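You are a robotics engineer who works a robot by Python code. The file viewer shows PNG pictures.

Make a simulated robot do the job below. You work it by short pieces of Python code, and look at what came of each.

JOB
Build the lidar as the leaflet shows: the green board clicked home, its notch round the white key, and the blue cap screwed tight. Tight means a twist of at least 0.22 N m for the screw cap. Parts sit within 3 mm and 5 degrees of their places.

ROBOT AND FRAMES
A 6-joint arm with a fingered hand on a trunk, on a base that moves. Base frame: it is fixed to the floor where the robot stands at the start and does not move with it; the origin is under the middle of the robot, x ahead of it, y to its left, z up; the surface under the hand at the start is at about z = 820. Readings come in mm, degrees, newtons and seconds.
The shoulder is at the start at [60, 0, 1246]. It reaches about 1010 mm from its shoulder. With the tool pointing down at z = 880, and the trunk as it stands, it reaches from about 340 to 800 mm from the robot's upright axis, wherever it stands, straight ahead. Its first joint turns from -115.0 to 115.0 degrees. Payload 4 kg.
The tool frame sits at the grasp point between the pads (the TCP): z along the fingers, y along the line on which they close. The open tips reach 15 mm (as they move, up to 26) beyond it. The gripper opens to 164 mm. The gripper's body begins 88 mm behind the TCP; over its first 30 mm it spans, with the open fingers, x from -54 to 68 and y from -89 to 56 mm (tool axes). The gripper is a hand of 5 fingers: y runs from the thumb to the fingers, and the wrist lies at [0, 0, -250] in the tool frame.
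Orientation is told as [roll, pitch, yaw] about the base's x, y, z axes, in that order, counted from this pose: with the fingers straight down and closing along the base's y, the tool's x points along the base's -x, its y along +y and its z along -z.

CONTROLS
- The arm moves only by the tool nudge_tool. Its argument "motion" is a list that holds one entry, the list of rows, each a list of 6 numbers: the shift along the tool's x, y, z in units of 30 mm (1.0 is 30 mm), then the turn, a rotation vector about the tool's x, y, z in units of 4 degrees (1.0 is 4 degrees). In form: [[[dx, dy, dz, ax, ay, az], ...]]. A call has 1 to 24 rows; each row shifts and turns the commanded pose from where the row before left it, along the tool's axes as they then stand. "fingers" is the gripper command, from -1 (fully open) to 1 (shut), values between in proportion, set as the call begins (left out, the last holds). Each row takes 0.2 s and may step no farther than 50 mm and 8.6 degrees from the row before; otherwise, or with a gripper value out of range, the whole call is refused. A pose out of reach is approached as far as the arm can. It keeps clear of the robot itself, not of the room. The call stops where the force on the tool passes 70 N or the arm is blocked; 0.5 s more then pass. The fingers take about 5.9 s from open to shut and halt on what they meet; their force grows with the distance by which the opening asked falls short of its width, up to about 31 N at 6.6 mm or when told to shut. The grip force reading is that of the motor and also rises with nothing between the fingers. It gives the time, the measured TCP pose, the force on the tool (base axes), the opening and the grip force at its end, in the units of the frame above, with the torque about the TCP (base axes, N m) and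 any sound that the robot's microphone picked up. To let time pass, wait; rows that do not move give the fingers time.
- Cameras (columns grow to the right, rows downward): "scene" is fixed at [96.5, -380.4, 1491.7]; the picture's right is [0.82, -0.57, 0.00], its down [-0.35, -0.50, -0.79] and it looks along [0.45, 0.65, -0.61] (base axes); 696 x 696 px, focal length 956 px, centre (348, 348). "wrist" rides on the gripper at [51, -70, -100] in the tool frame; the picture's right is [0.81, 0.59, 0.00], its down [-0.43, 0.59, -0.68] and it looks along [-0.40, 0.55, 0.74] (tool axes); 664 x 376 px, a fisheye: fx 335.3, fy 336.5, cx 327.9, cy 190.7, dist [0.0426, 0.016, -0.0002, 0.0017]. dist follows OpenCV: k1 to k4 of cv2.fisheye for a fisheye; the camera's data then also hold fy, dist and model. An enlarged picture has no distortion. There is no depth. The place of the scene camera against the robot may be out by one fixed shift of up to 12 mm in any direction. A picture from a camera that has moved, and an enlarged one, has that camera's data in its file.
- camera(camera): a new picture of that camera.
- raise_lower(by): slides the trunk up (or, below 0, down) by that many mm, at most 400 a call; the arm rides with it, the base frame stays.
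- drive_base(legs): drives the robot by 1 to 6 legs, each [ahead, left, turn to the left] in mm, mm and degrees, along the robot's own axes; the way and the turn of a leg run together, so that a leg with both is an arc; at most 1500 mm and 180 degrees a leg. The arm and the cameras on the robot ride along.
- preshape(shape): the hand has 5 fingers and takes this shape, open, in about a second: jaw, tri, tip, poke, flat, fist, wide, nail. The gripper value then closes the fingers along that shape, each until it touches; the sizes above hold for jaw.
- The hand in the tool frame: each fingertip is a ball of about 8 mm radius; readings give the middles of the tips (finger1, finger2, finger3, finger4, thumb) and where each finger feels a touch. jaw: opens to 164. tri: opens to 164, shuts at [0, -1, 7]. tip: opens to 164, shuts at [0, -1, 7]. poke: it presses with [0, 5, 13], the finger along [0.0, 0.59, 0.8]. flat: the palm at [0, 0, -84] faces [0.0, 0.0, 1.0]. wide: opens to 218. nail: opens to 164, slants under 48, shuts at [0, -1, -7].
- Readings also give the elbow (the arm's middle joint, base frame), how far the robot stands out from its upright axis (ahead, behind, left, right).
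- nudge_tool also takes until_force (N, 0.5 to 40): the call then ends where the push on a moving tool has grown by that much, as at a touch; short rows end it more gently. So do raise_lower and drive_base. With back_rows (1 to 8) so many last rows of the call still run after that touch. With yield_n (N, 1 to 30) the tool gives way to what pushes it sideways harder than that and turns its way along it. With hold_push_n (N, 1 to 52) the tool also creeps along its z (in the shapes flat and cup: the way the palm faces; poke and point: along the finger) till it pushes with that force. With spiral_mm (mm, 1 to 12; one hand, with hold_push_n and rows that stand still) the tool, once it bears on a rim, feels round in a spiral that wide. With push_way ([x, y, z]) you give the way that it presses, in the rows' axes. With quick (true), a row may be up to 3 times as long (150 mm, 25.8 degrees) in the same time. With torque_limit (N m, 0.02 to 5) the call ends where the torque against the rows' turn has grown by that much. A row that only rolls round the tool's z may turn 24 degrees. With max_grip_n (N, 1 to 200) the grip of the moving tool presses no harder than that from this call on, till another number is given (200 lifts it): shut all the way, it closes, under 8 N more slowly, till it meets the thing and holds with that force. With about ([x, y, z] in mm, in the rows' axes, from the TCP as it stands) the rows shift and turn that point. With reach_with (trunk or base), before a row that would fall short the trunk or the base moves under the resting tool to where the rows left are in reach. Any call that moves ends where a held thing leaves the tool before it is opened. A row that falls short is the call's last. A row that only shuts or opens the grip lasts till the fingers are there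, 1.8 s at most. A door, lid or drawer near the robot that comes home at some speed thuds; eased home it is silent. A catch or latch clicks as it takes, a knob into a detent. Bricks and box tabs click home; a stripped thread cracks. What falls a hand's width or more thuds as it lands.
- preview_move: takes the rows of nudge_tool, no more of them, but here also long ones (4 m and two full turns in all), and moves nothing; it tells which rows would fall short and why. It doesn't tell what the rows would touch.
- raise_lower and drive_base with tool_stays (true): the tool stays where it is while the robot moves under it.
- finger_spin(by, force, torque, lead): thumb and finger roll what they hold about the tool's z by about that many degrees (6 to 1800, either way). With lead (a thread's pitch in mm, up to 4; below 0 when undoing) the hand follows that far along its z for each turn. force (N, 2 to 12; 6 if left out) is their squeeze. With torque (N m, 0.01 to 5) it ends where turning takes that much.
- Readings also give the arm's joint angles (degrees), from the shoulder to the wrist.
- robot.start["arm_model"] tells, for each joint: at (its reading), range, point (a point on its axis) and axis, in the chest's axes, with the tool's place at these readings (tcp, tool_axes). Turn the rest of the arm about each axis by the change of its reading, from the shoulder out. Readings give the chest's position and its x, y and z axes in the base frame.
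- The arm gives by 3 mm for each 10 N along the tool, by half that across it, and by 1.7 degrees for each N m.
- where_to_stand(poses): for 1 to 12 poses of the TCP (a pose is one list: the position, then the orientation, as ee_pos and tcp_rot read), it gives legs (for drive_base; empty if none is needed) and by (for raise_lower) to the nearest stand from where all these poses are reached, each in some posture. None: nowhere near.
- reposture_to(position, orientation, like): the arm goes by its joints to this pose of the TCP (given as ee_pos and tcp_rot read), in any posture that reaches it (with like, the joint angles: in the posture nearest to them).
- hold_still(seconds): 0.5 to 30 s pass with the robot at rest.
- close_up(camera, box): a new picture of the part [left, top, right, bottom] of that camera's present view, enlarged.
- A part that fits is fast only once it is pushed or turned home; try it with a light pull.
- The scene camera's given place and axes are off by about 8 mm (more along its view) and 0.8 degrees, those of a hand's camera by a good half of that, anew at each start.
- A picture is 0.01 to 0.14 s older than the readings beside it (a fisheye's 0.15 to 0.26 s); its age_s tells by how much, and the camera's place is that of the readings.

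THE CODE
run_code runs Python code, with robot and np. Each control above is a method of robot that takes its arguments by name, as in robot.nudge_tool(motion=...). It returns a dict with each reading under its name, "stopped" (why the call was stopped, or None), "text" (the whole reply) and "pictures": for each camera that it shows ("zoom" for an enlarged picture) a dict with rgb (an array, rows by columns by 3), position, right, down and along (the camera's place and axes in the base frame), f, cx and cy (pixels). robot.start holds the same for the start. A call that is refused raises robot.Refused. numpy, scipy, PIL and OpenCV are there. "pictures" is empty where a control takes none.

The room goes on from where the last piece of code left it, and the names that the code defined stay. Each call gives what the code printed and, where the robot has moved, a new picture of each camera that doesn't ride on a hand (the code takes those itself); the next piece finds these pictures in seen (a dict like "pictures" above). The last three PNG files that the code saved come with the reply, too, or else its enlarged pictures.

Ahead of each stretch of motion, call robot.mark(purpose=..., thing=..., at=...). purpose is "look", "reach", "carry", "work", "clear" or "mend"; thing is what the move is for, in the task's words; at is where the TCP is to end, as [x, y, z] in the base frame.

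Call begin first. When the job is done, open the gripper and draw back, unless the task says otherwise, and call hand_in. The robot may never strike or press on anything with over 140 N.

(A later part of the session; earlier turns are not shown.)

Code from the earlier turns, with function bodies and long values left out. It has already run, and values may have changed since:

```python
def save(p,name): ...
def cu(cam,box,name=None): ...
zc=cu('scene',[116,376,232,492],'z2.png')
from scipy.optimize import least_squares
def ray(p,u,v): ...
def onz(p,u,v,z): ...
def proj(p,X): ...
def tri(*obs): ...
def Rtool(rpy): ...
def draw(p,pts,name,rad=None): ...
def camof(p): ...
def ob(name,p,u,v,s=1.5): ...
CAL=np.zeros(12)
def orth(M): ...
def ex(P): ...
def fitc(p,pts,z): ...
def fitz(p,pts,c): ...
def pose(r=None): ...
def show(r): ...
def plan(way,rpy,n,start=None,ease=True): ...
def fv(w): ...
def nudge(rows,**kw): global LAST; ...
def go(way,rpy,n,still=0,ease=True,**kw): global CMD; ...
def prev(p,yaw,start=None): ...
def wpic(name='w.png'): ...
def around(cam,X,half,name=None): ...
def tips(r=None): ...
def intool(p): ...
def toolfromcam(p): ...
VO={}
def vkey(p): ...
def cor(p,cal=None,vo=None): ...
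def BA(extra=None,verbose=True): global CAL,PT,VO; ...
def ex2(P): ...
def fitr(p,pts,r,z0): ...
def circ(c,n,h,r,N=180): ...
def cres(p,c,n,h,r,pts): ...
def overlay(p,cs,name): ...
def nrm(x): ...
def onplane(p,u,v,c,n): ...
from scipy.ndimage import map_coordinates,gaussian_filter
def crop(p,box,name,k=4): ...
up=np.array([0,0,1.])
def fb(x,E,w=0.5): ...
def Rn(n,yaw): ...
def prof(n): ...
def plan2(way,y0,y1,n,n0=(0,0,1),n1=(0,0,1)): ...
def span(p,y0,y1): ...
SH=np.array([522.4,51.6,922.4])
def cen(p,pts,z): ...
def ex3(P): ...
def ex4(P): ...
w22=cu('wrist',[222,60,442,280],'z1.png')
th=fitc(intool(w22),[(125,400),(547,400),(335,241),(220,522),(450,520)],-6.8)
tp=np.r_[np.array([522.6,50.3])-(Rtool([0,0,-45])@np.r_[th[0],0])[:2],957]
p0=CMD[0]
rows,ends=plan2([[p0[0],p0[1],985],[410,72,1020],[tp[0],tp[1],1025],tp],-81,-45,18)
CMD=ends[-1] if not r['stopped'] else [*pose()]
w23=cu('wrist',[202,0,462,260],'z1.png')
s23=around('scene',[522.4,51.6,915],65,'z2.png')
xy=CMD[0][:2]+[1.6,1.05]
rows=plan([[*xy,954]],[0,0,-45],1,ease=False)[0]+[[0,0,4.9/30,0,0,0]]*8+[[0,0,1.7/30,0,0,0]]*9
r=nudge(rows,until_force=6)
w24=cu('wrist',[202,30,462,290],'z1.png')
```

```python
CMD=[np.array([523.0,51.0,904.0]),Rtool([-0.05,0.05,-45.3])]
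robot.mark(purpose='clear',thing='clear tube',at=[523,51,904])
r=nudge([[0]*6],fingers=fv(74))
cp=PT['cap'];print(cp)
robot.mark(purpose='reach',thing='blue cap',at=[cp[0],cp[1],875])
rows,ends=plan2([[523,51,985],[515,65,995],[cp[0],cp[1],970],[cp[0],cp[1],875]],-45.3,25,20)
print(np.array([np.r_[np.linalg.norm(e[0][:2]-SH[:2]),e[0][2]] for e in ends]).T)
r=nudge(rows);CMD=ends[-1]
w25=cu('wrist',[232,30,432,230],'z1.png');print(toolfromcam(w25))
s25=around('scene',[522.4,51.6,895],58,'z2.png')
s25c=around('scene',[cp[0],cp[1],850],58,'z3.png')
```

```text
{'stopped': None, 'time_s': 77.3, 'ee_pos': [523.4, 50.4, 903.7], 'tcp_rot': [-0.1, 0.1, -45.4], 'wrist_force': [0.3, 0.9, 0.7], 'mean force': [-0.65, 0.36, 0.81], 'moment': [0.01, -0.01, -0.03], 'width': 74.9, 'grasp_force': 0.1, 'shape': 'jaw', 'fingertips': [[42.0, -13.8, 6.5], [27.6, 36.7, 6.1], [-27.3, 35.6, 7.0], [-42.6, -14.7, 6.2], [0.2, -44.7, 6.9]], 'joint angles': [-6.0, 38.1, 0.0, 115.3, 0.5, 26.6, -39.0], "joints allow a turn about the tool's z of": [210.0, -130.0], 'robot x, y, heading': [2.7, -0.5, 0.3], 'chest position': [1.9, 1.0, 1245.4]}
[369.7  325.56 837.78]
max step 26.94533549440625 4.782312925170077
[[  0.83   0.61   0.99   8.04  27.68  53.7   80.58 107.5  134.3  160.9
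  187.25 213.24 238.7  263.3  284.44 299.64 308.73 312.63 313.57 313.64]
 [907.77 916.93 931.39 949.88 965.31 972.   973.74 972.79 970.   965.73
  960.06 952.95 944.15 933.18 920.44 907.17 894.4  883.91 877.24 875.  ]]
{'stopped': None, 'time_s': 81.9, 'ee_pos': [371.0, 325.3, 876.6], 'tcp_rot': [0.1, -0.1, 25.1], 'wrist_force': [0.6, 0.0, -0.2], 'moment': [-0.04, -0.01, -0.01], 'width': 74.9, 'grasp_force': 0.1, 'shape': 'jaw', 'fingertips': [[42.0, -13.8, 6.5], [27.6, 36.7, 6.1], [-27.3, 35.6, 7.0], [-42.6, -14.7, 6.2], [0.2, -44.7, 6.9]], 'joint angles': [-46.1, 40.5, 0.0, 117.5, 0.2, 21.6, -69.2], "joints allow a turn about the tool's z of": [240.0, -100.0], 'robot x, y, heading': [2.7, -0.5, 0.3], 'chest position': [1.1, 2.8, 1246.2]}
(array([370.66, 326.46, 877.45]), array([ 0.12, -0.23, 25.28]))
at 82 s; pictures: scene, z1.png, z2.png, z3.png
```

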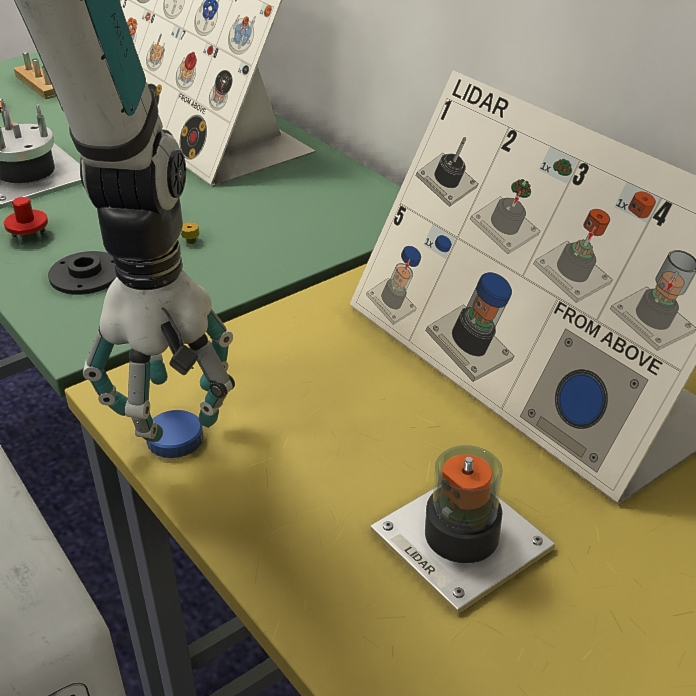

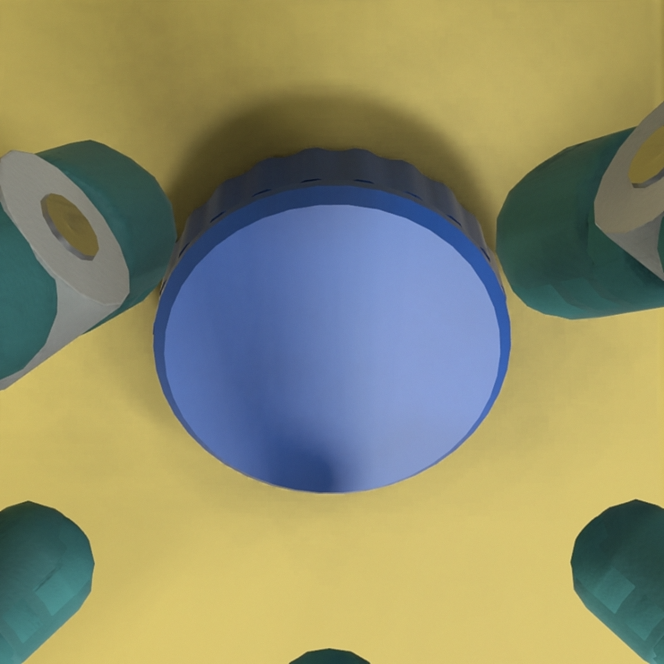

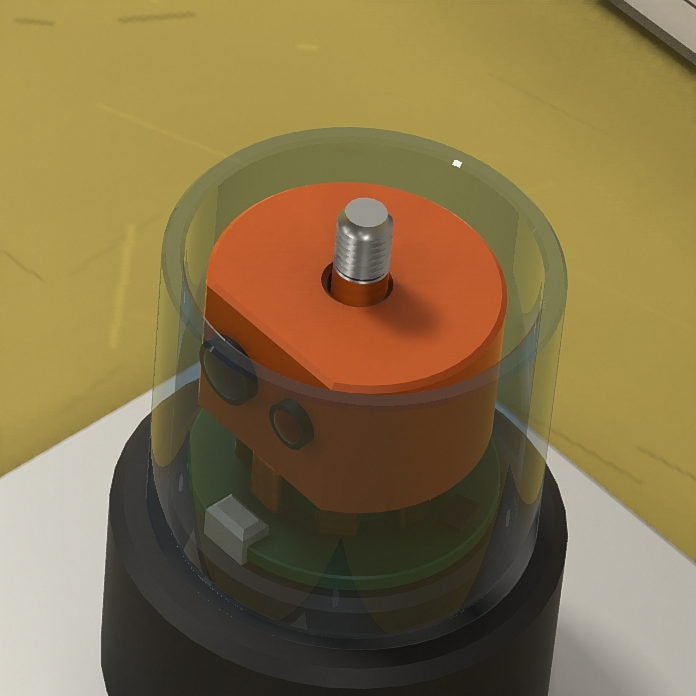

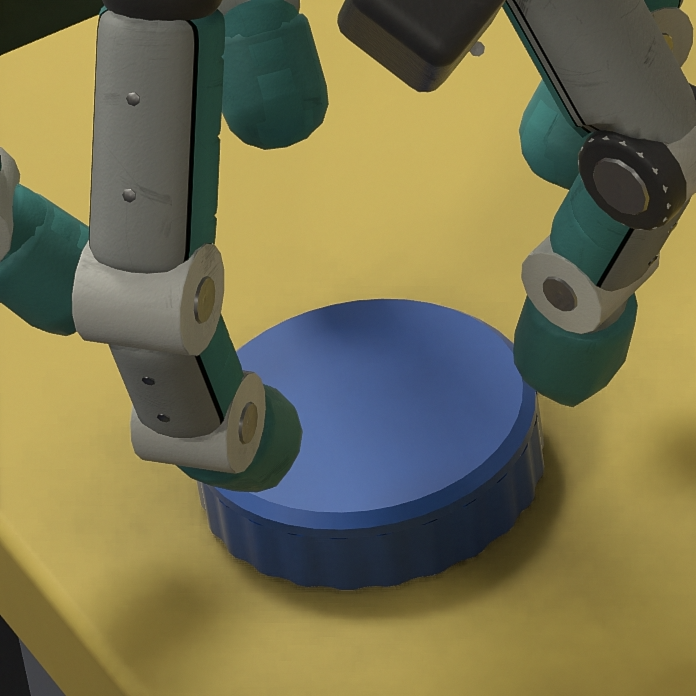

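```python
ax=onz(cor(s25),366,212,922.7);print('tube top',fitz(s25,[(161,262),(567,275),(355,127),(365,406),(230,368),(500,376)],ax))
cpts=[(164,348),(500,348),(333,205),(333,492),(215,445),(450,445)]
for z in (835.5,836.5,837.5): print(z,fitc(w25,cpts[:4],z),fitc(zc,[(183,328),(505,290),(365,203),(325,416),(440,386),(230,396)],z))
off=fitc(w25,cpts[:4],837)[0]-toolfromcam(w25)[0][:2];print(off)
assert np.linalg.norm(off)<5
tg=np.r_[CMD[0][:2]+0.8*off,875-40.2]
robot.mark(purpose='reach',thing='blue cap',at=[tg[0],tg[1],836.8])
r=go([[tg[0],tg[1],860],tg],[0,0,25],7,fingers=fv(68))
w26=cu('wrist',[222,60,442,280],'z1.png');print(toolfromcam(w26))
s26=around('scene',[cp[0],cp[1],840],58,'z2.png')
```

```text
tube top (np.float64(912.7), (array([523.05,  51.48]), np.float64(28.63), 0.33))
835.5 (array([370.88, 330.17]), np.float64(27.53), 0.01) (array([370.64, 327.91]), np.float64(27.26), 0.11)
836.5 (array([370.78, 329.53]), np.float64(27.33), 0.01) (array([370.23, 326.83]), np.float64(27.21), 0.11)
837.5 (array([370.68, 328.88]), np.float64(27.14), 0.01) (array([369.83, 325.74]), np.float64(27.17), 0.11)
[0.07 2.75]
{'stopped': None, 'time_s': 83.6, 'ee_pos': [369.1, 327.8, 836.0], 'tcp_rot': [0.1, -0.1, 25.1], 'wrist_force': [0.3, 1.3, 0.3], 'moment': [-0.03, 0.01, -0.01], 'width': 66.5, 'grasp_force': 0.0, 'shape': 'jaw', 'fingertips': [[39.5, -13.4, 7.2], [24.1, 34.0, 6.5], [-24.6, 33.3, 6.8], [-39.7, -13.3, 7.3], [0.1, -42.1, 6.8]], 'joint angles': [-46.4, 46.7, 0.0, 115.0, 0.3, 18.0, -69.0], "joints allow a turn about the tool's z of": [240.0, -100.0], 'robot x, y, heading': [2.7, -0.5, 0.3], 'chest position': [1.3, 2.9, 1246.2]}
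(array([369.06, 328.59, 837.09]), array([ 0.09, -0.09, 25.21]))
at 84 s; pictures: scene, z1.png, z2.png
```

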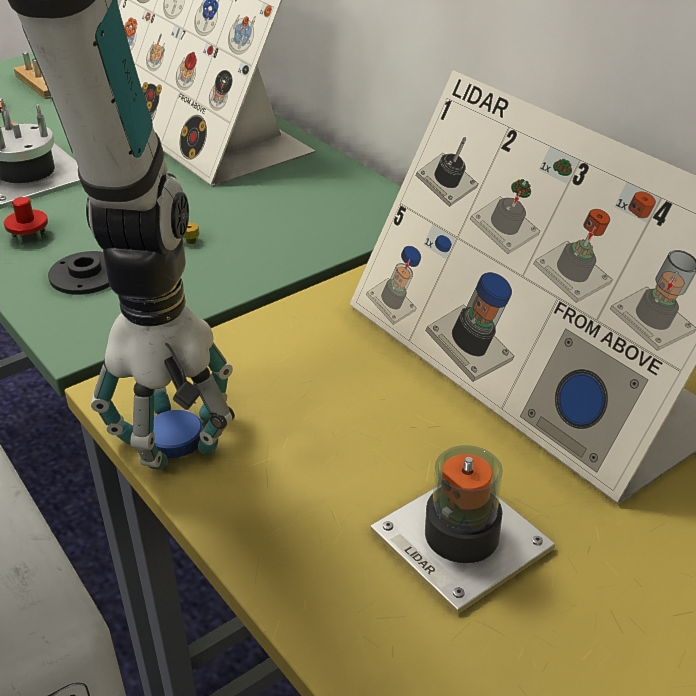

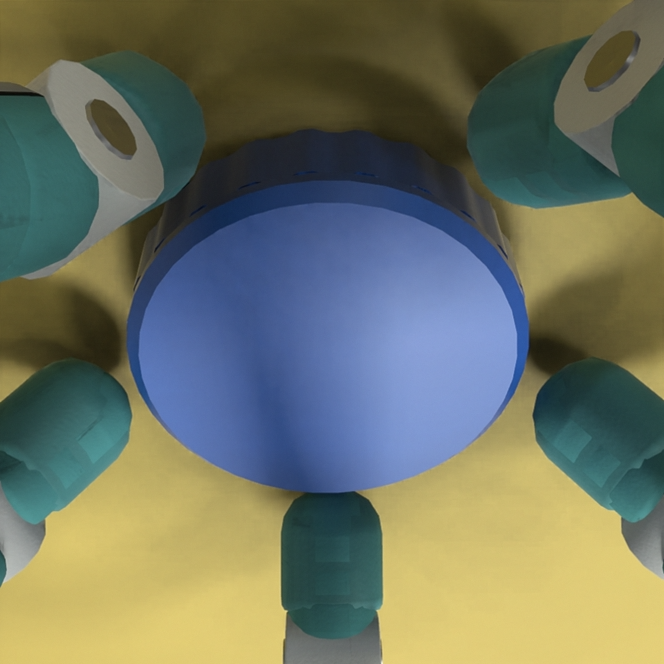

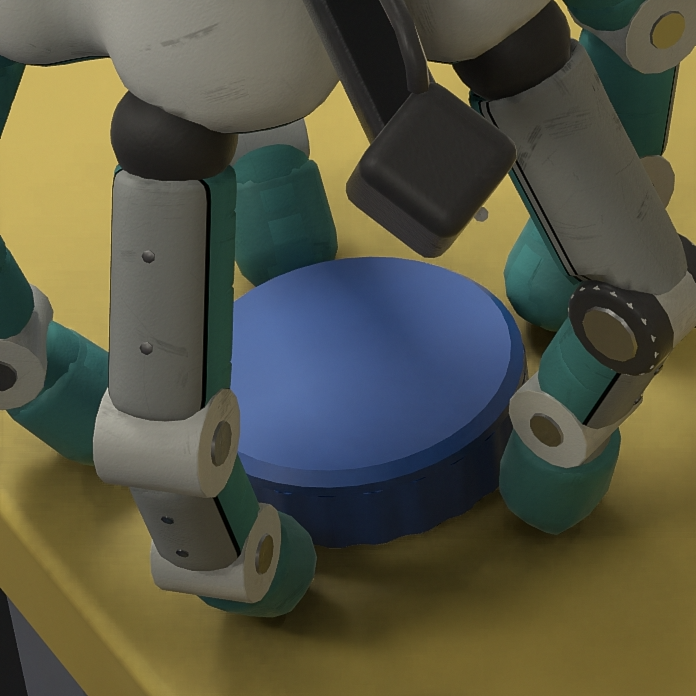

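```python
print(fitr(intool(w26),[(139,347),(516,347),(328,202),(328,492)],27.15,0))
r=nudge([[0]*6]*2,fingers=1,max_grip_n=20)
print(np.linalg.norm(np.array(r['fingertips'])[:,:2],axis=1),[None if t is None else round(np.hypot(*t[:2]),1) for t in r.get('touch',[])])
w27=cu('wrist',[222,60,442,280],'z1.png');print(toolfromcam(w27))
s27=around('scene',[cp[0],cp[1],840],58,'z2.png')
```

```text
(np.float64(2.96), (array([-0.75, -0.25]), np.float64(27.15), 0.06))
{'stopped': None, 'time_s': 84.9, 'ee_pos': [369.1, 327.8, 836.2], 'tcp_rot': [0.1, -0.1, 25.1], 'wrist_force': [-0.5, -0.2, 0.1], 'mean force': [0.05, 0.07, 0.09], 'moment': [0.0, -0.01, -0.02], 'width': 51.7, 'grasp_force': 20.5, 'shape': 'jaw', 'fingertips': [[31.8, -9.7, 6.3], [20.2, 27.0, 6.4], [-20.2, 26.8, 6.5], [-30.5, -10.3, 6.5], [0.2, -34.0, 6.6]], 'touch': [[28.1, -8.8, 4.7], [17.5, 24.7, 5.1], [-16.7, 23.8, 6.0], [-27.3, -8.3, 5.0], [0.0, -29.2, 7.0]], 'joint angles': [-46.4, 46.7, 0.0, 115.1, 0.3, 18.0, -69.0], "joints allow a turn about the tool's z of": [240.0, -100.0], 'robot x, y, heading': [2.7, -0.5, 0.3], 'chest position': [1.2, 2.9, 1246.2]}
[33.25 33.72 33.56 32.19 34.  ] [np.float64(29.4), np.float64(30.3), np.float64(29.1), np.float64(28.5), np.float64(29.2)]
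(array([369.08, 328.62, 837.22]), array([ 0.1 , -0.11, 25.22]))
at 85 s; pictures: scene, z1.png, z2.png
```

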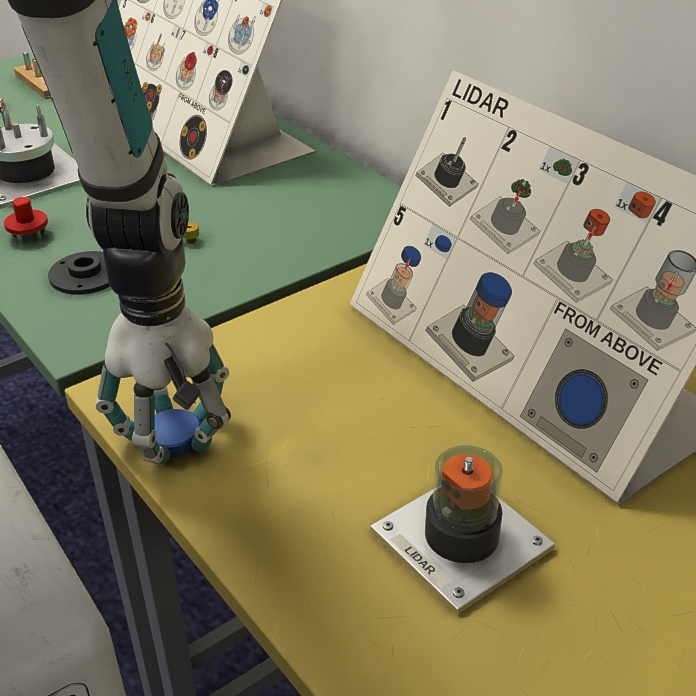

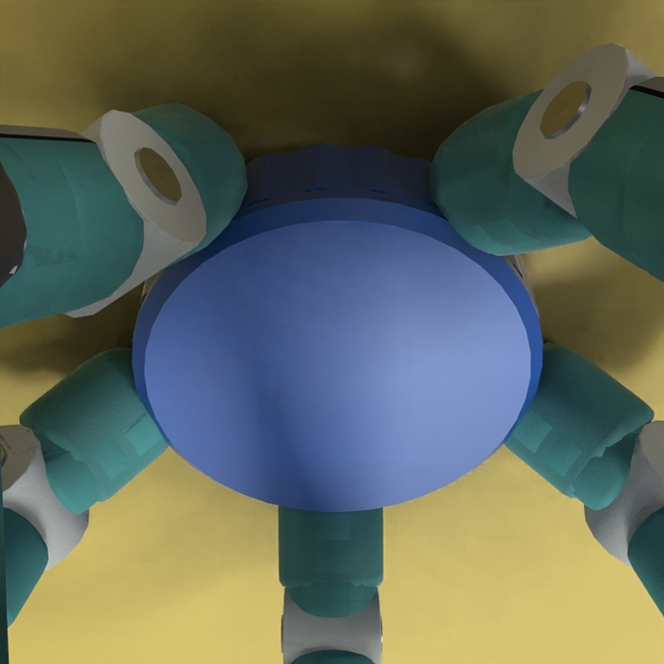

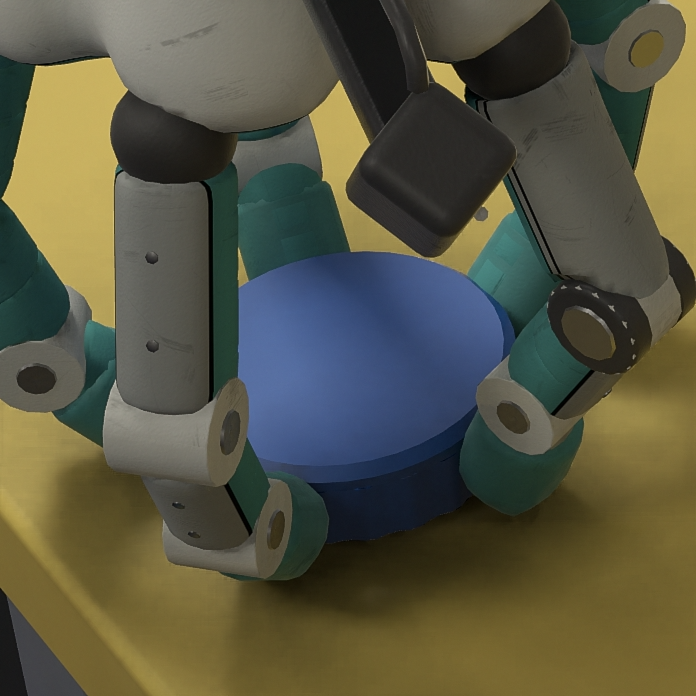

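```python
cz,cc=fitr(intool(w27),[(145,368),(531,368),(338,221),(338,512)],27.15,0);print(cz,cc)
CMD=[np.array([369.1,328.2,836.6]),Rtool([0.1,-0.1,25.15])]
tp=np.r_[np.array([522.7,51.2])-(Rtool([0,0,66])@np.r_[cc[0],0])[:2],947]
robot.mark(purpose='carry',thing='blue cap',at=list(tp))
rows,ends=plan2([[369.1,328.2,940],[410,250,975],[tp[0],tp[1],1005],tp],25.15,66,23)
print(np.array([np.r_[np.linalg.norm(e[0][:2]-SH[:2]),e[0][2]] for e in ends]).T)
r=nudge(rows);CMD=ends[-1] if not r['stopped'] else [*pose()]
w28=cu('wrist',[222,60,442,280],'z1.png');print(toolfromcam(w28))
w28b=cu('wrist',[232,0,432,200],'z2.png')
s28=around('scene',[522.4,51.6,925],58,'z3.png')
```

```text
-1.27 (array([0.33, 0.67]), np.float64(27.15), 0.04)
max step 22.503008921612253 2.3079096045197898
[[316.21 315.86 314.39 310.28 301.24 287.3  270.15 251.   230.64 209.55
  187.97 166.06 143.92 121.61  99.19  76.69  54.22  33.81  17.66   6.42
    1.01   1.04   1.11]
 [839.75 847.39 859.45 875.57 894.65 912.26 926.79 938.57 948.15 955.97
  962.35 967.49 971.52 974.48 976.34 976.95 975.99 973.09 968.28 961.65
  954.29 948.87 947.  ]]
{'stopped': None, 'time_s': 89.8, 'ee_pos': [523.3, 49.8, 948.2], 'tcp_rot': [-0.2, 0.1, 66.0], 'wrist_force': [-0.1, -0.1, -1.4], 'moment': [0.02, -0.05, -0.01], 'width': 51.9, 'grasp_force': 20.5, 'shape': 'jaw', 'fingertips': [[31.8, -9.7, 6.3], [19.9, 26.5, 5.8], [-19.8, 27.1, 5.1], [-30.5, -10.3, 6.5], [0.2, -34.0, 6.6]], 'touch': [[27.4, -9.0, 5.4], [17.5, 24.1, 6.3], [-16.0, 23.7, 6.2], [-27.4, -7.8, 4.8], [0.8, -28.9, 7.2]], 'joint angles': [-6.1, 32.1, 0.0, 116.6, -0.3, 31.1, -149.5], "joints allow a turn about the tool's z of": [320.0, -20.0], 'robot x, y, heading': [2.7, -0.5, 0.3], 'chest position': [1.0, 1.4, 1244.6]}
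(array([522.65,  51.01, 947.33]), array([-0.11,  0.15, 65.94]))
at 90 s; pictures: scene, z1.png, z2.png, z3.png
```

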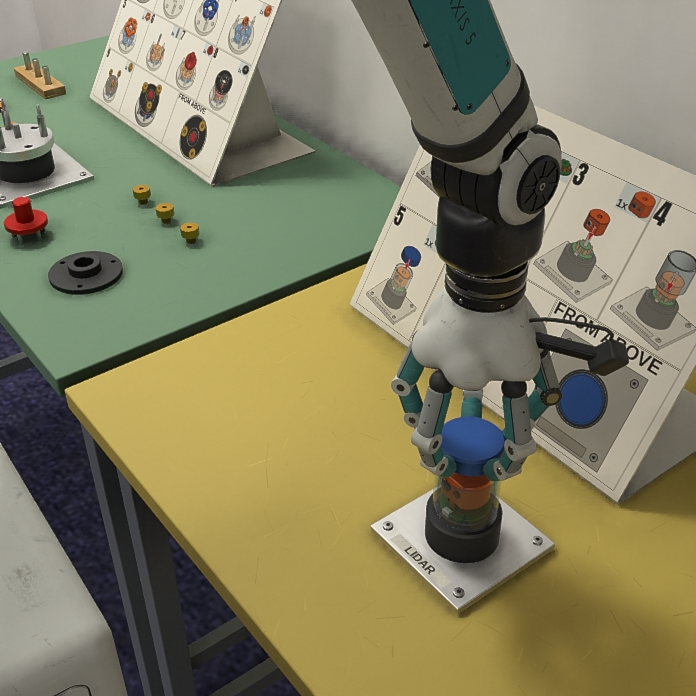

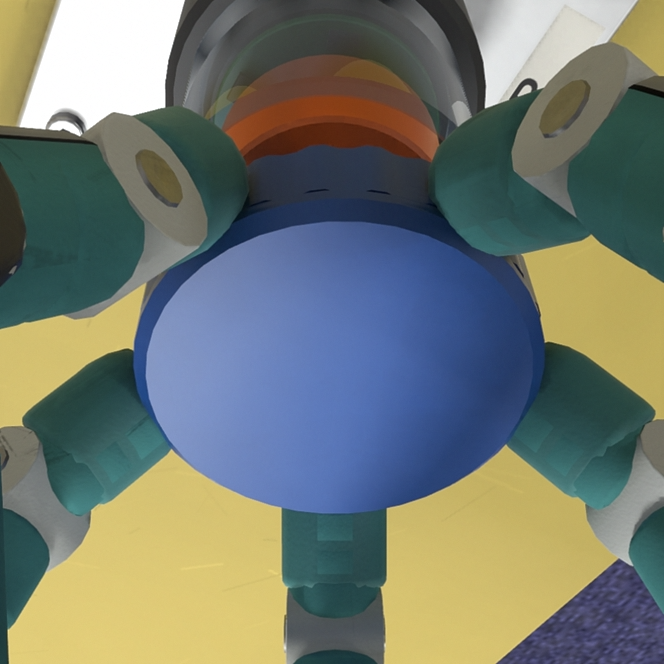

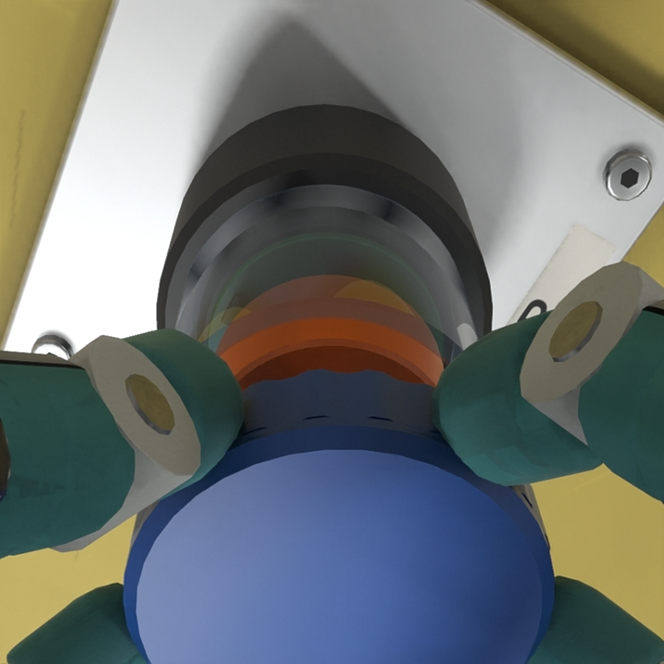

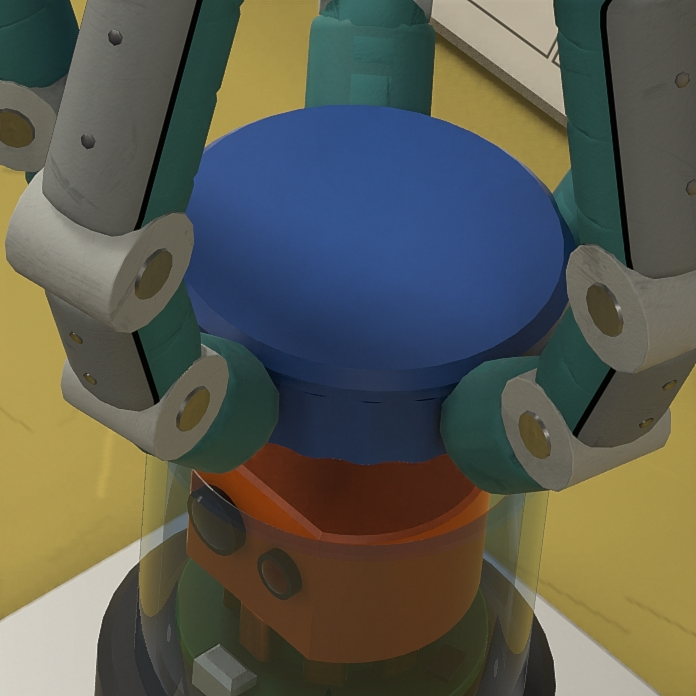

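```python
print(proj(cor(w28b),[PT['s1'],PT['s2'],PT['s3'],PT['s4']]))
def snap(p,C,k=5,thr=2.0):
    im=gaussian_filter(p['rgb'].astype(float),(1,1,0));uv=proj(cor(p),C);t=np.roll(uv,-1,0)-np.roll(uv,1,0);n=np.c_[t[:,1],-t[:,0]];n/=np.linalg.norm(n,axis=1)[:,None]
    s=np.arange(-k,k+.01,.25);out=[]
    for a,b in zip(uv,n):
        q=a+s[:,None]*b
        if q.min()<1 or q.max()>im.shape[0]-2: continue
        v=np.array([map_coordinates(im[...,c],[q[:,1],q[:,0]],order=1) for c in range(3)]).T
        g=np.linalg.norm(np.gradient(v,axis=0),axis=1)*4;g=np.convolve(g,np.ones(5)/5,'same');i=g.argmax()
        blue=lambda x:x[2]>1.3*x[1]
        if 2<i<len(s)-3 and g[i]>thr and (blue(v[0]) or blue(v[-1])): out.append(q[i])
    return np.array(out)
Ec=[(w28,[(146,368),(532,370),(339,221),(339,513)]),(s28,[(370,105),(563,240),(380,369),(240,133),(500,143),(230,322),(490,343)])]
def fcap(x,E): return np.concatenate([cres(p,x[:3],nrm(x),0,x[5+i],pts) for i,(p,pts) in enumerate(E)])
def capfit(E,x0):
    x=least_squares(fcap,x0,args=(E,)).x
    for k in (5,3):
        E=[(p,snap(p,circ(x[:3],nrm(x),0,x[5+i],120),k)) for i,(p,_) in enumerate(E)]
        s=least_squares(fcap,x,args=(E,),loss='soft_l1',f_scale=0.08);x=s.x
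    print('centre',x[:3],'tilt',np.degrees(np.arctan(x[3:5])),'r',x[5:],[len(e[1]) for e in E],np.median(abs(s.fun)))
    return x
ob('s4',w28b,629,178,1.5)
sol=BA(ex4,verbose=False);print(CAL,sol.cost,PT['shaft'],VO[vkey(w28)])
xc=capfit(Ec,[522.7,51.4,948,0,0,27.15,27.15])
print('body in wrist',fitc(w28b,[(325,153),(158,320),(492,318),(200,213),(450,212)],859.5),'shaft in scene',onz(cor(s25),366,212,PT['shaft'][2]))
overlay(s28,[circ(xc[:3],nrm(xc),0,xc[6],400),circ(xc[:3],nrm(xc),-16,29.2,400)],'z1.png')
overlay(w28b,[circ(xc[:3],nrm(xc),0,xc[5],400),circ(xc[:3],nrm(xc),-16,29.2,400),circ(PT['shaft'],up,-63,33.7,400),circ(PT['shaft'],up,-14.5,21.1,400)],'z2.png')
```

```text
[[396.8  511.51]
 [207.62 -79.87]
 [ 49.21 360.51]
 [628.21 177.05]]
[ 8.52 -1.05  7.12  0.44 -0.55  0.23 -2.78 -1.68 -1.68  0.02  0.3   0.1 ] 44.05075436167109 [522.82  51.53 922.72] [ 0.1  -0.02 -0.05 -0.   -0.01 -0.  ]
centre [521.95  50.66 948.62] tilt [ 0.26 -0.44] r [27.16 27.2 ] [95, 93] 0.08994299877058864
body in wrist (array([522.31,  51.8 ]), np.float64(33.53), 0.31) shaft in scene [522.99  51.5  922.72]
at 90 s; pictures: z1.png, z2.png
```

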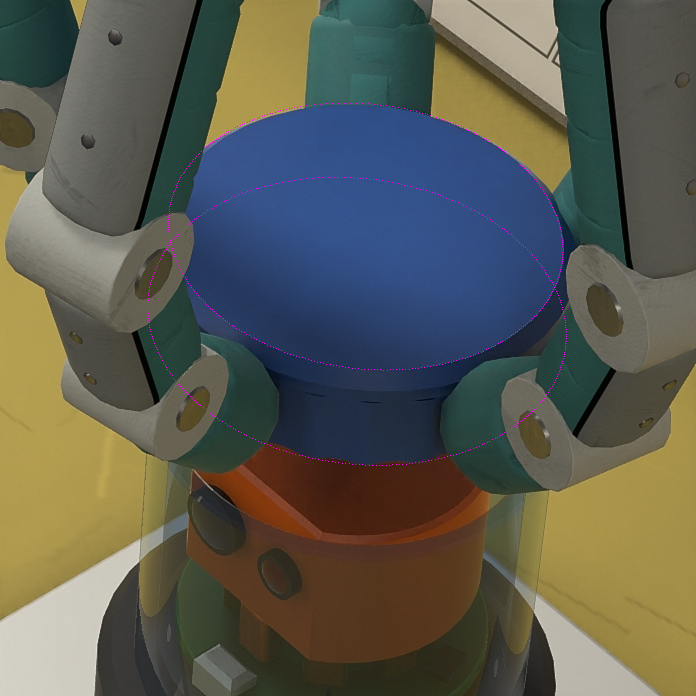

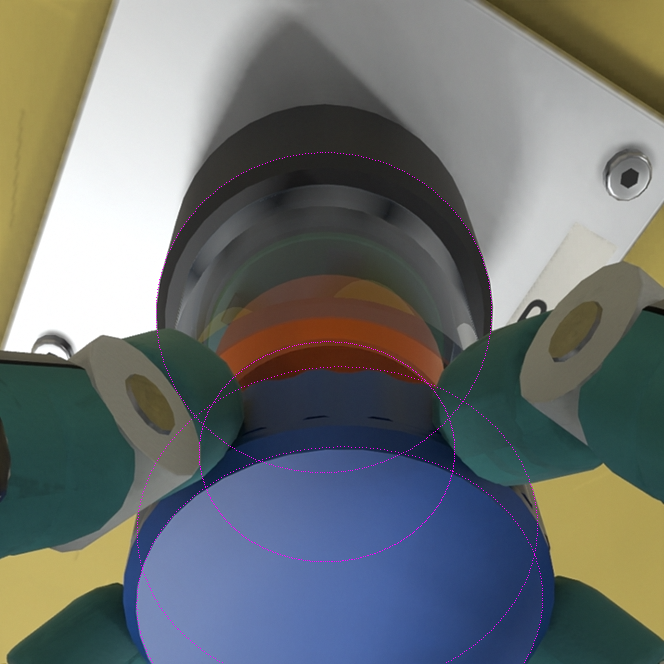

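```python
xy=CMD[0][:2]+[0.85,0.8]
robot.mark(purpose='carry',thing='blue cap',at=[*xy,931])
rows=plan([[*xy,943]],[0,0,66],1,ease=False)[0]+[[0,0,3/30,0,0,0]]+[[0,0,1.4/30,0,0,0]]*11
r=nudge(rows,until_force=4)
w29=cu('wrist',[222,60,442,280],'z1.png');print(toolfromcam(w29))
s29=around('scene',[522.4,51.6,915],58,'z2.png')
def capnow(w,s):
    z=toolfromcam(w)[0][2]+1.2;x=np.array([522.8,51.5,z,0,0,27.15,27.2])
    E=[(p,snap(p,circ(x[:3],up,0,27.15,120),7)) for p in (w,s)]
    return capfit(E,x)
xc=capnow(w29,s29);overlay(s29,[circ(xc[:3],nrm(xc),0,xc[6],400)],'z2.png')
```

```text
{'stopped': "stopped in row 10: the force on the tool changed by as much as was asked; the commanded pose now lies on the row's line, as far along as the tool got", 'time_s': 92.3, 'ee_pos': [524.6, 50.2, 931.0], 'tcp_rot': [-0.1, 0.1, 65.7], 'wrist_force': [-1.7, -1.2, 0.3], 'moment': [0.04, 0.01, -0.05], 'width': 52.0, 'grasp_force': 20.0, 'shape': 'jaw', 'fingertips': [[31.9, -8.9, 6.1], [19.5, 27.6, 6.3], [-19.6, 26.8, 5.7], [-30.5, -10.3, 6.5], [0.1, -33.2, 5.8]], 'touch': [[27.4, -8.2, 5.3], [17.3, 24.5, 6.2], [-16.8, 24.2, 5.6], [-27.5, -7.8, 5.4], [0.3, -29.0, 6.5]], 'joint angles': [-6.2, 34.5, 0.0, 115.9, -0.2, 29.4, -149.5], "joints allow a turn about the tool's z of": [320.0, -20.0], 'robot x, y, heading': [2.7, -0.5, 0.3], 'chest position': [0.7, 1.3, 1244.6], 'stopped in row 10': "the force on the tool changed by as much as was asked; the commanded pose now lies on the row's line, as far along as the tool got"}
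(array([524.06,  51.45, 931.32]), array([-0.09,  0.07, 65.79]))
centre [522.93  51.82 932.41] tilt [ 0.39 -0.26] r [27.23 27.3 ] [115, 85] 0.08085973107707645
at 92 s; pictures: scene, z1.png, z2.png
```

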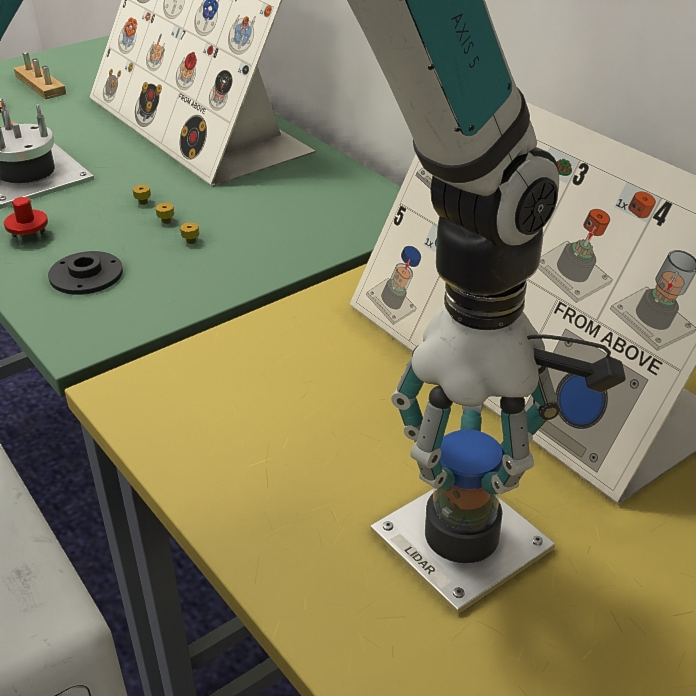

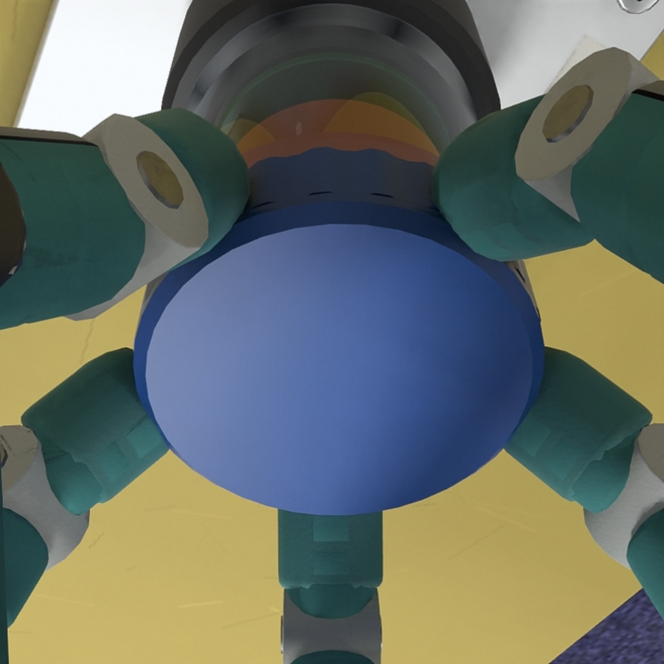

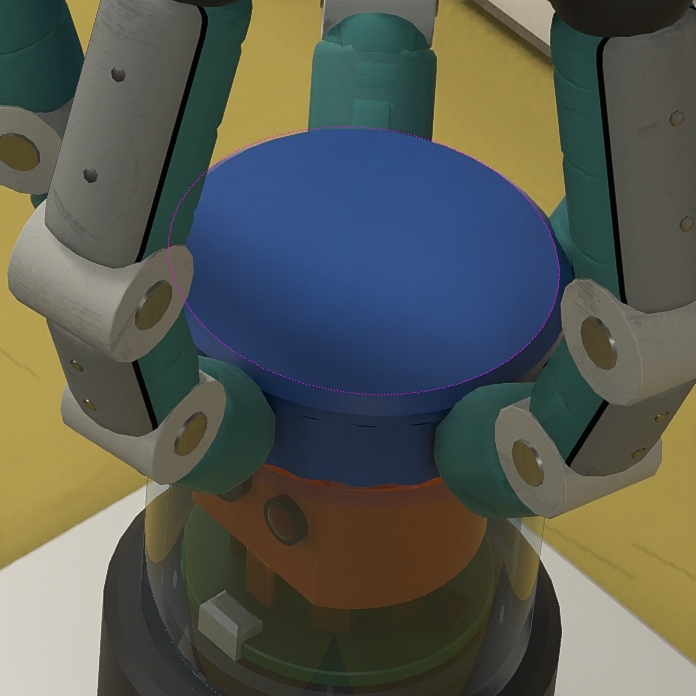

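```python
robot.mark(purpose='work',thing='blue cap',at=[523,51,929])
AB=[0.4,0.7,0]
r=nudge([[0,0,0,0,0,3.0]]*20,hold_push_n=4,torque_limit=0.2,about=AB,max_grip_n=14)
w30=cu('wrist',[222,60,442,280],'z1.png');print(toolfromcam(w30))
s30=around('scene',[522.4,51.6,915],58,'z2.png')
xc=capnow(w30,s30)
```

```text
{'stopped': None, 'time_s': 96.9, 'ee_pos': [523.0, 50.7, 930.0], 'tcp_rot': [0.0, -0.2, -174.3], 'wrist_force': [-2.8, -1.7, 3.3], 'moment': [-0.06, 0.06, 0.05], 'width': 53.2, 'grasp_force': 13.7, 'shape': 'jaw', 'fingertips': [[31.8, -9.8, 5.7], [19.5, 27.6, 6.3], [-19.8, 28.4, 6.0], [-32.4, -10.3, 6.4], [-0.2, -34.3, 5.5]], 'touch': [[27.8, -9.5, 5.1], [16.9, 23.8, 5.5], [-16.2, 24.0, 6.4], [-26.8, -9.9, 5.8], [1.4, -29.3, 5.8]], 'joint angles': [-6.1, 34.7, 0.0, 115.8, 0.1, 29.6, 90.4], "joints allow a turn about the tool's z of": [80.0, -260.0], 'robot x, y, heading': [2.7, -0.5, 0.3], 'chest position': [1.8, 1.2, 1245.4]}
(array([524.26,  52.16, 930.65]), array([   0.06,   -0.2 , -174.24]))
centre [523.38  51.5  931.88] tilt [-1.83  0.7 ] r [27.43 27.2 ] [53, 62] 0.08704132668003339
at 97 s; pictures: scene, z1.png, z2.png
```

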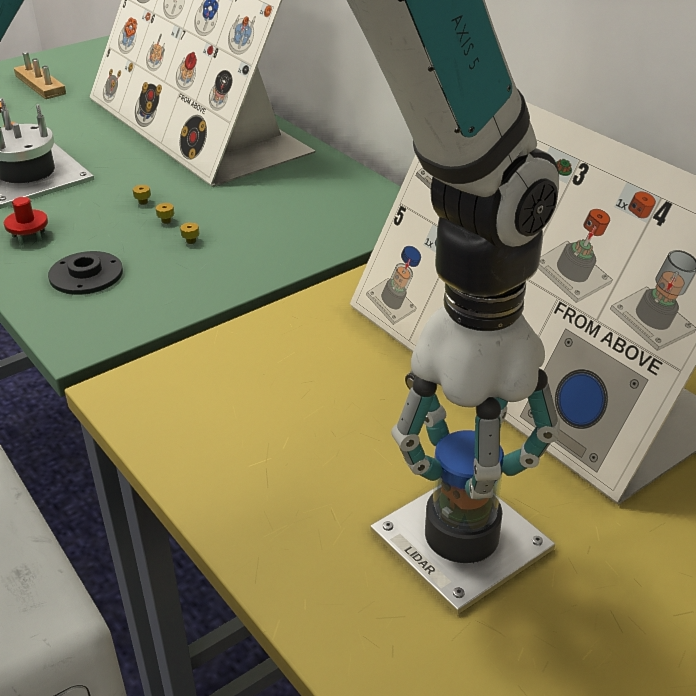

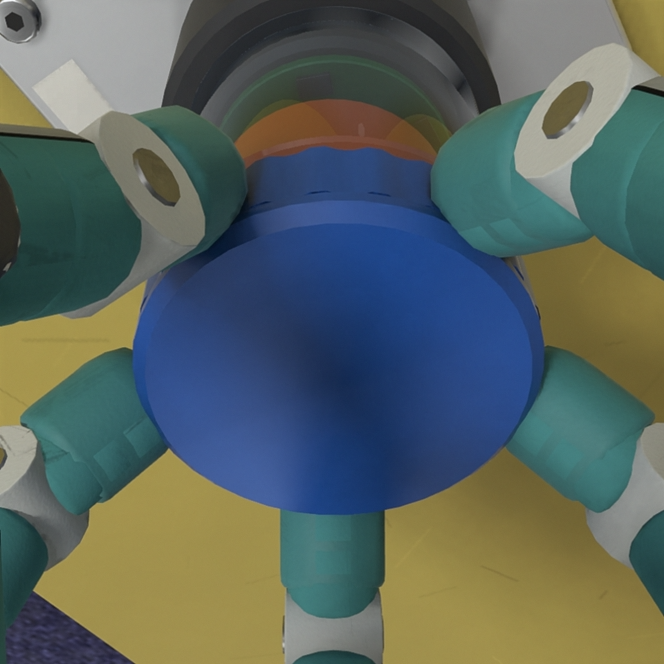

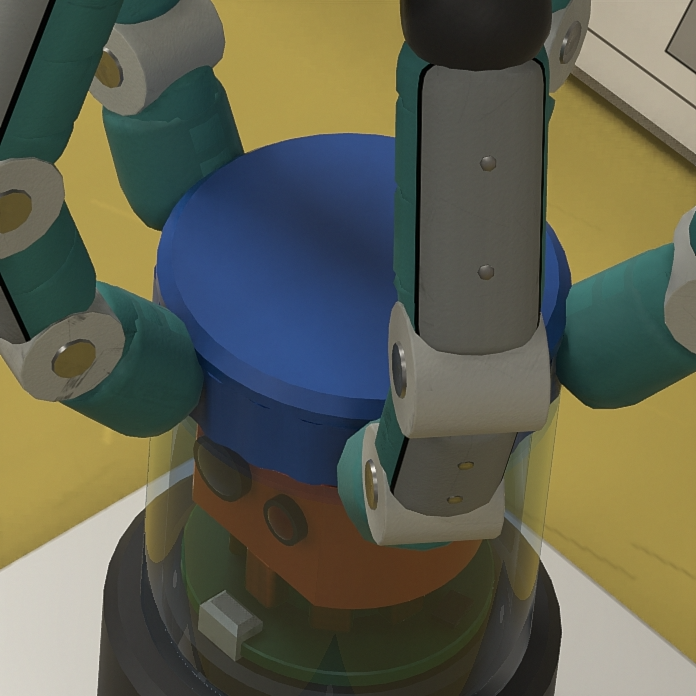

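```python
sh=pose()[1].T@np.array([-0.45,-0.3,0])/30
r=nudge([[float(sh[0]),float(sh[1]),0,0,0,2.0]]+[[0,0,0,0,0,3.0]]*5,hold_push_n=4,torque_limit=0.2,about=AB)
s31=around('scene',[522.4,51.6,915],58,'z2.png')
w31=cu('wrist',[272,70,392,190],'z1.png');print(toolfromcam(w31))
def captop(s):
    im=s['rgb'].astype(float);out=[]
    for x in (300,325,350,375,400):
        col=im[100:200,x-2:x+3].mean(1);m=col[:,2]/(col[:,1]+1);i=np.argmax(m>1.35);out.append(round(100+i-(m[i]-1.35)/(m[i]-m[i-1]+1e-9),1))
    return np.array(out)
print([captop(s) for s in (s29,s30,s31)])
```

```text
{'stopped': None, 'time_s': 98.5, 'ee_pos': [524.3, 51.9, 929.8], 'tcp_rot': [0.1, -0.2, 117.8], 'wrist_force': [-3.3, -0.7, 4.8], 'moment': [-0.01, 0.09, 0.02], 'width': 53.1, 'grasp_force': 13.7, 'shape': 'jaw', 'fingertips': [[31.8, -9.8, 5.7], [19.5, 27.6, 6.3], [-19.8, 28.4, 6.0], [-32.4, -10.3, 6.4], [-0.2, -34.3, 5.5]], 'touch': [[28.1, -8.3, 5.0], [17.1, 23.7, 5.8], [-16.3, 25.0, 6.4], [-26.6, -8.4, 5.0], [1.0, -29.3, 6.3]], 'joint angles': [-6.1, 34.8, 0.0, 115.7, 0.4, 29.5, 158.0], "joints allow a turn about the tool's z of": [10.0, -330.0], 'robot x, y, heading': [2.7, -0.5, 0.3], 'chest position': [1.7, 1.1, 1245.4]}
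(array([524.84,  52.62, 929.49]), array([  0.16,  -0.23, 117.85]))
[array([133.4, 129.5, 128.6, 129.9, 133. ]), array([137.9, 134.6, 133.5, 134.9, 204.6]), array([138.9, 135.8, 135. , 136.5, 139.2])]
at 98 s; pictures: scene, z2.png, z1.png
```

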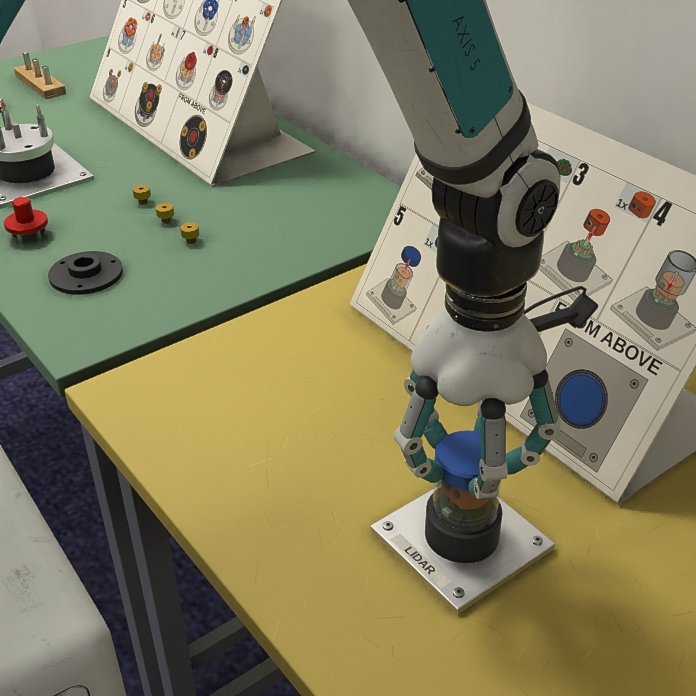

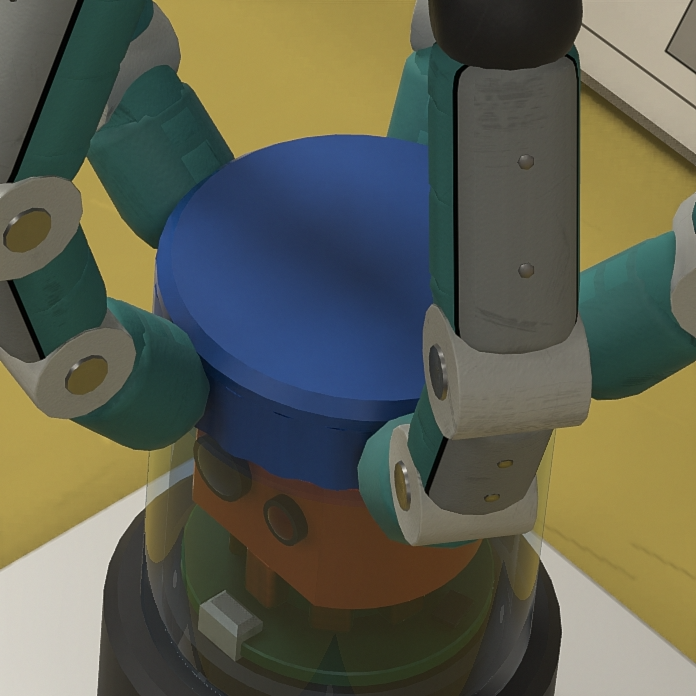

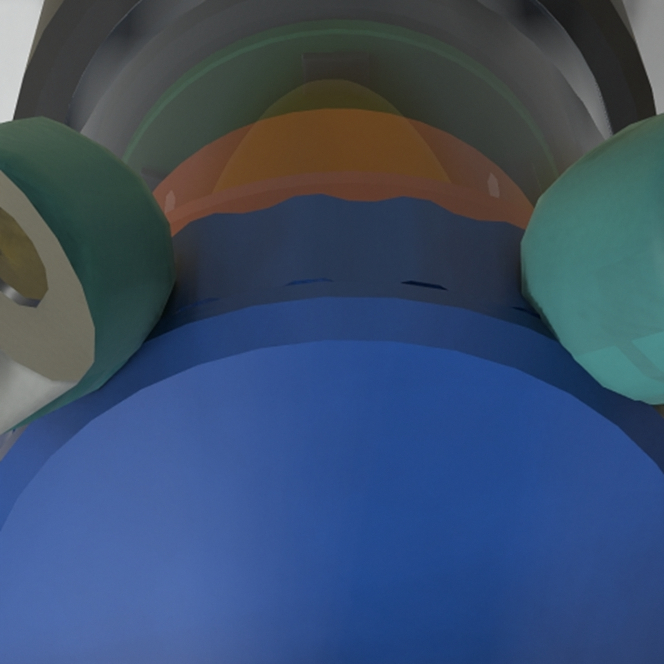

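```python
def regrip(shift,deg=312):
    robot.mark(purpose='work',thing='blue cap',at=list(pose()[0]))
    nudge([[0]*6],fingers=fv(69))
    sh=pose()[1].T@np.array(shift)/30
    n=int(np.ceil((deg-24)/24));st_=(deg-16)/(n+1) if (deg-16)/n>23.9 else (deg-16)/n;n=int(round((deg-16)/st_))
    nudge([[*map(float,sh),0,0,-2.0]]+[[0,0,0,0,0,-st_/4]]*n+[[0,0,0,0,0,-2.0]],about=AB)
    return nudge([[0]*6],fingers=1,max_grip_n=14)
r=regrip([-0.7,-0.2,0.8])
s32=around('scene',[522.4,51.6,915],58,'z2.png');print(captop(s32))
w32=cu('wrist',[222,60,442,280],'z1.png');print(toolfromcam(w32))
```

```text
{'stopped': None, 'time_s': 100.7, 'ee_pos': [524.6, 51.9, 929.7], 'tcp_rot': [0.3, -0.3, 117.6], 'wrist_force': [-0.5, 0.2, -0.3], 'mean force': [-0.64, -0.11, -0.08], 'moment': [0.02, -0.02, -0.03], 'width': 69.7, 'grasp_force': 0.0, 'shape': 'jaw', 'fingertips': [[41.9, -13.0, 6.0], [25.7, 34.2, 6.2], [-24.7, 35.3, 6.3], [-39.8, -13.1, 7.0], [-0.1, -42.0, 6.8]], 'joint angles': [-6.1, 34.8, 0.0, 115.6, 0.2, 29.8, 158.4], "joints allow a turn about the tool's z of": [10.0, -330.0], 'robot x, y, heading': [2.7, -0.5, 0.3], 'chest position': [2.1, 1.1, 1245.8]}
{'stopped': None, 'time_s': 104.1, 'ee_pos': [524.4, 48.9, 928.6], 'tcp_rot': [-0.1, 0.1, 70.2], 'wrist_force': [0.5, -0.2, -1.3], 'moment': [-0.01, 0.02, -0.01], 'width': 69.7, 'grasp_force': 0.1, 'shape': 'jaw', 'fingertips': [[41.9, -13.0, 6.0], [25.5, 35.0, 5.5], [-24.7, 35.3, 6.3], [-39.8, -13.1, 7.0], [-0.1, -42.0, 6.8]], 'joint angles': [-6.0, 34.7, 0.0, 116.1, -0.1, 29.0, -154.2], "joints allow a turn about the tool's z of": [320.0, -20.0], 'robot x, y, heading': [2.7, -0.5, 0.3], 'chest position': [2.0, 1.1, 1245.8]}
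{'stopped': None, 'time_s': 105.7, 'ee_pos': [524.8, 48.9, 928.1], 'tcp_rot': [-0.1, 0.1, 70.0], 'wrist_force': [0.3, 0.8, -0.4], 'mean force': [0.42, 0.23, 0.23], 'moment': [0.02, -0.04, -0.02], 'width': 52.1, 'grasp_force': 14.0, 'shape': 'jaw', 'fingertips': [[31.8, -10.2, 6.0], [19.5, 26.7, 6.0], [-21.1, 28.6, 6.3], [-32.7, -11.2, 5.1], [-0.3, -32.9, 6.1]], 'touch': [[27.8, -7.6, 6.0], [17.0, 23.2, 6.4], [-18.4, 24.2, 6.3], [-29.0, -8.8, 6.1], [-0.1, -27.8, 5.8]], 'joint angles': [-5.9, 34.7, 0.0, 116.1, 0.0, 29.0, -154.0], "joints allow a turn about the tool's z of": [320.0, -20.0], 'robot x, y, heading': [2.7, -0.5, 0.3], 'chest position': [2.3, 1.1, 1245.7]}
[138.2 134.9 134.1 135.4 138.4]
(array([523.78,  50.53, 927.6 ]), array([-0.1 , -0.02, 69.92]))
at 106 s; pictures: scene, z2.png, z1.png
```

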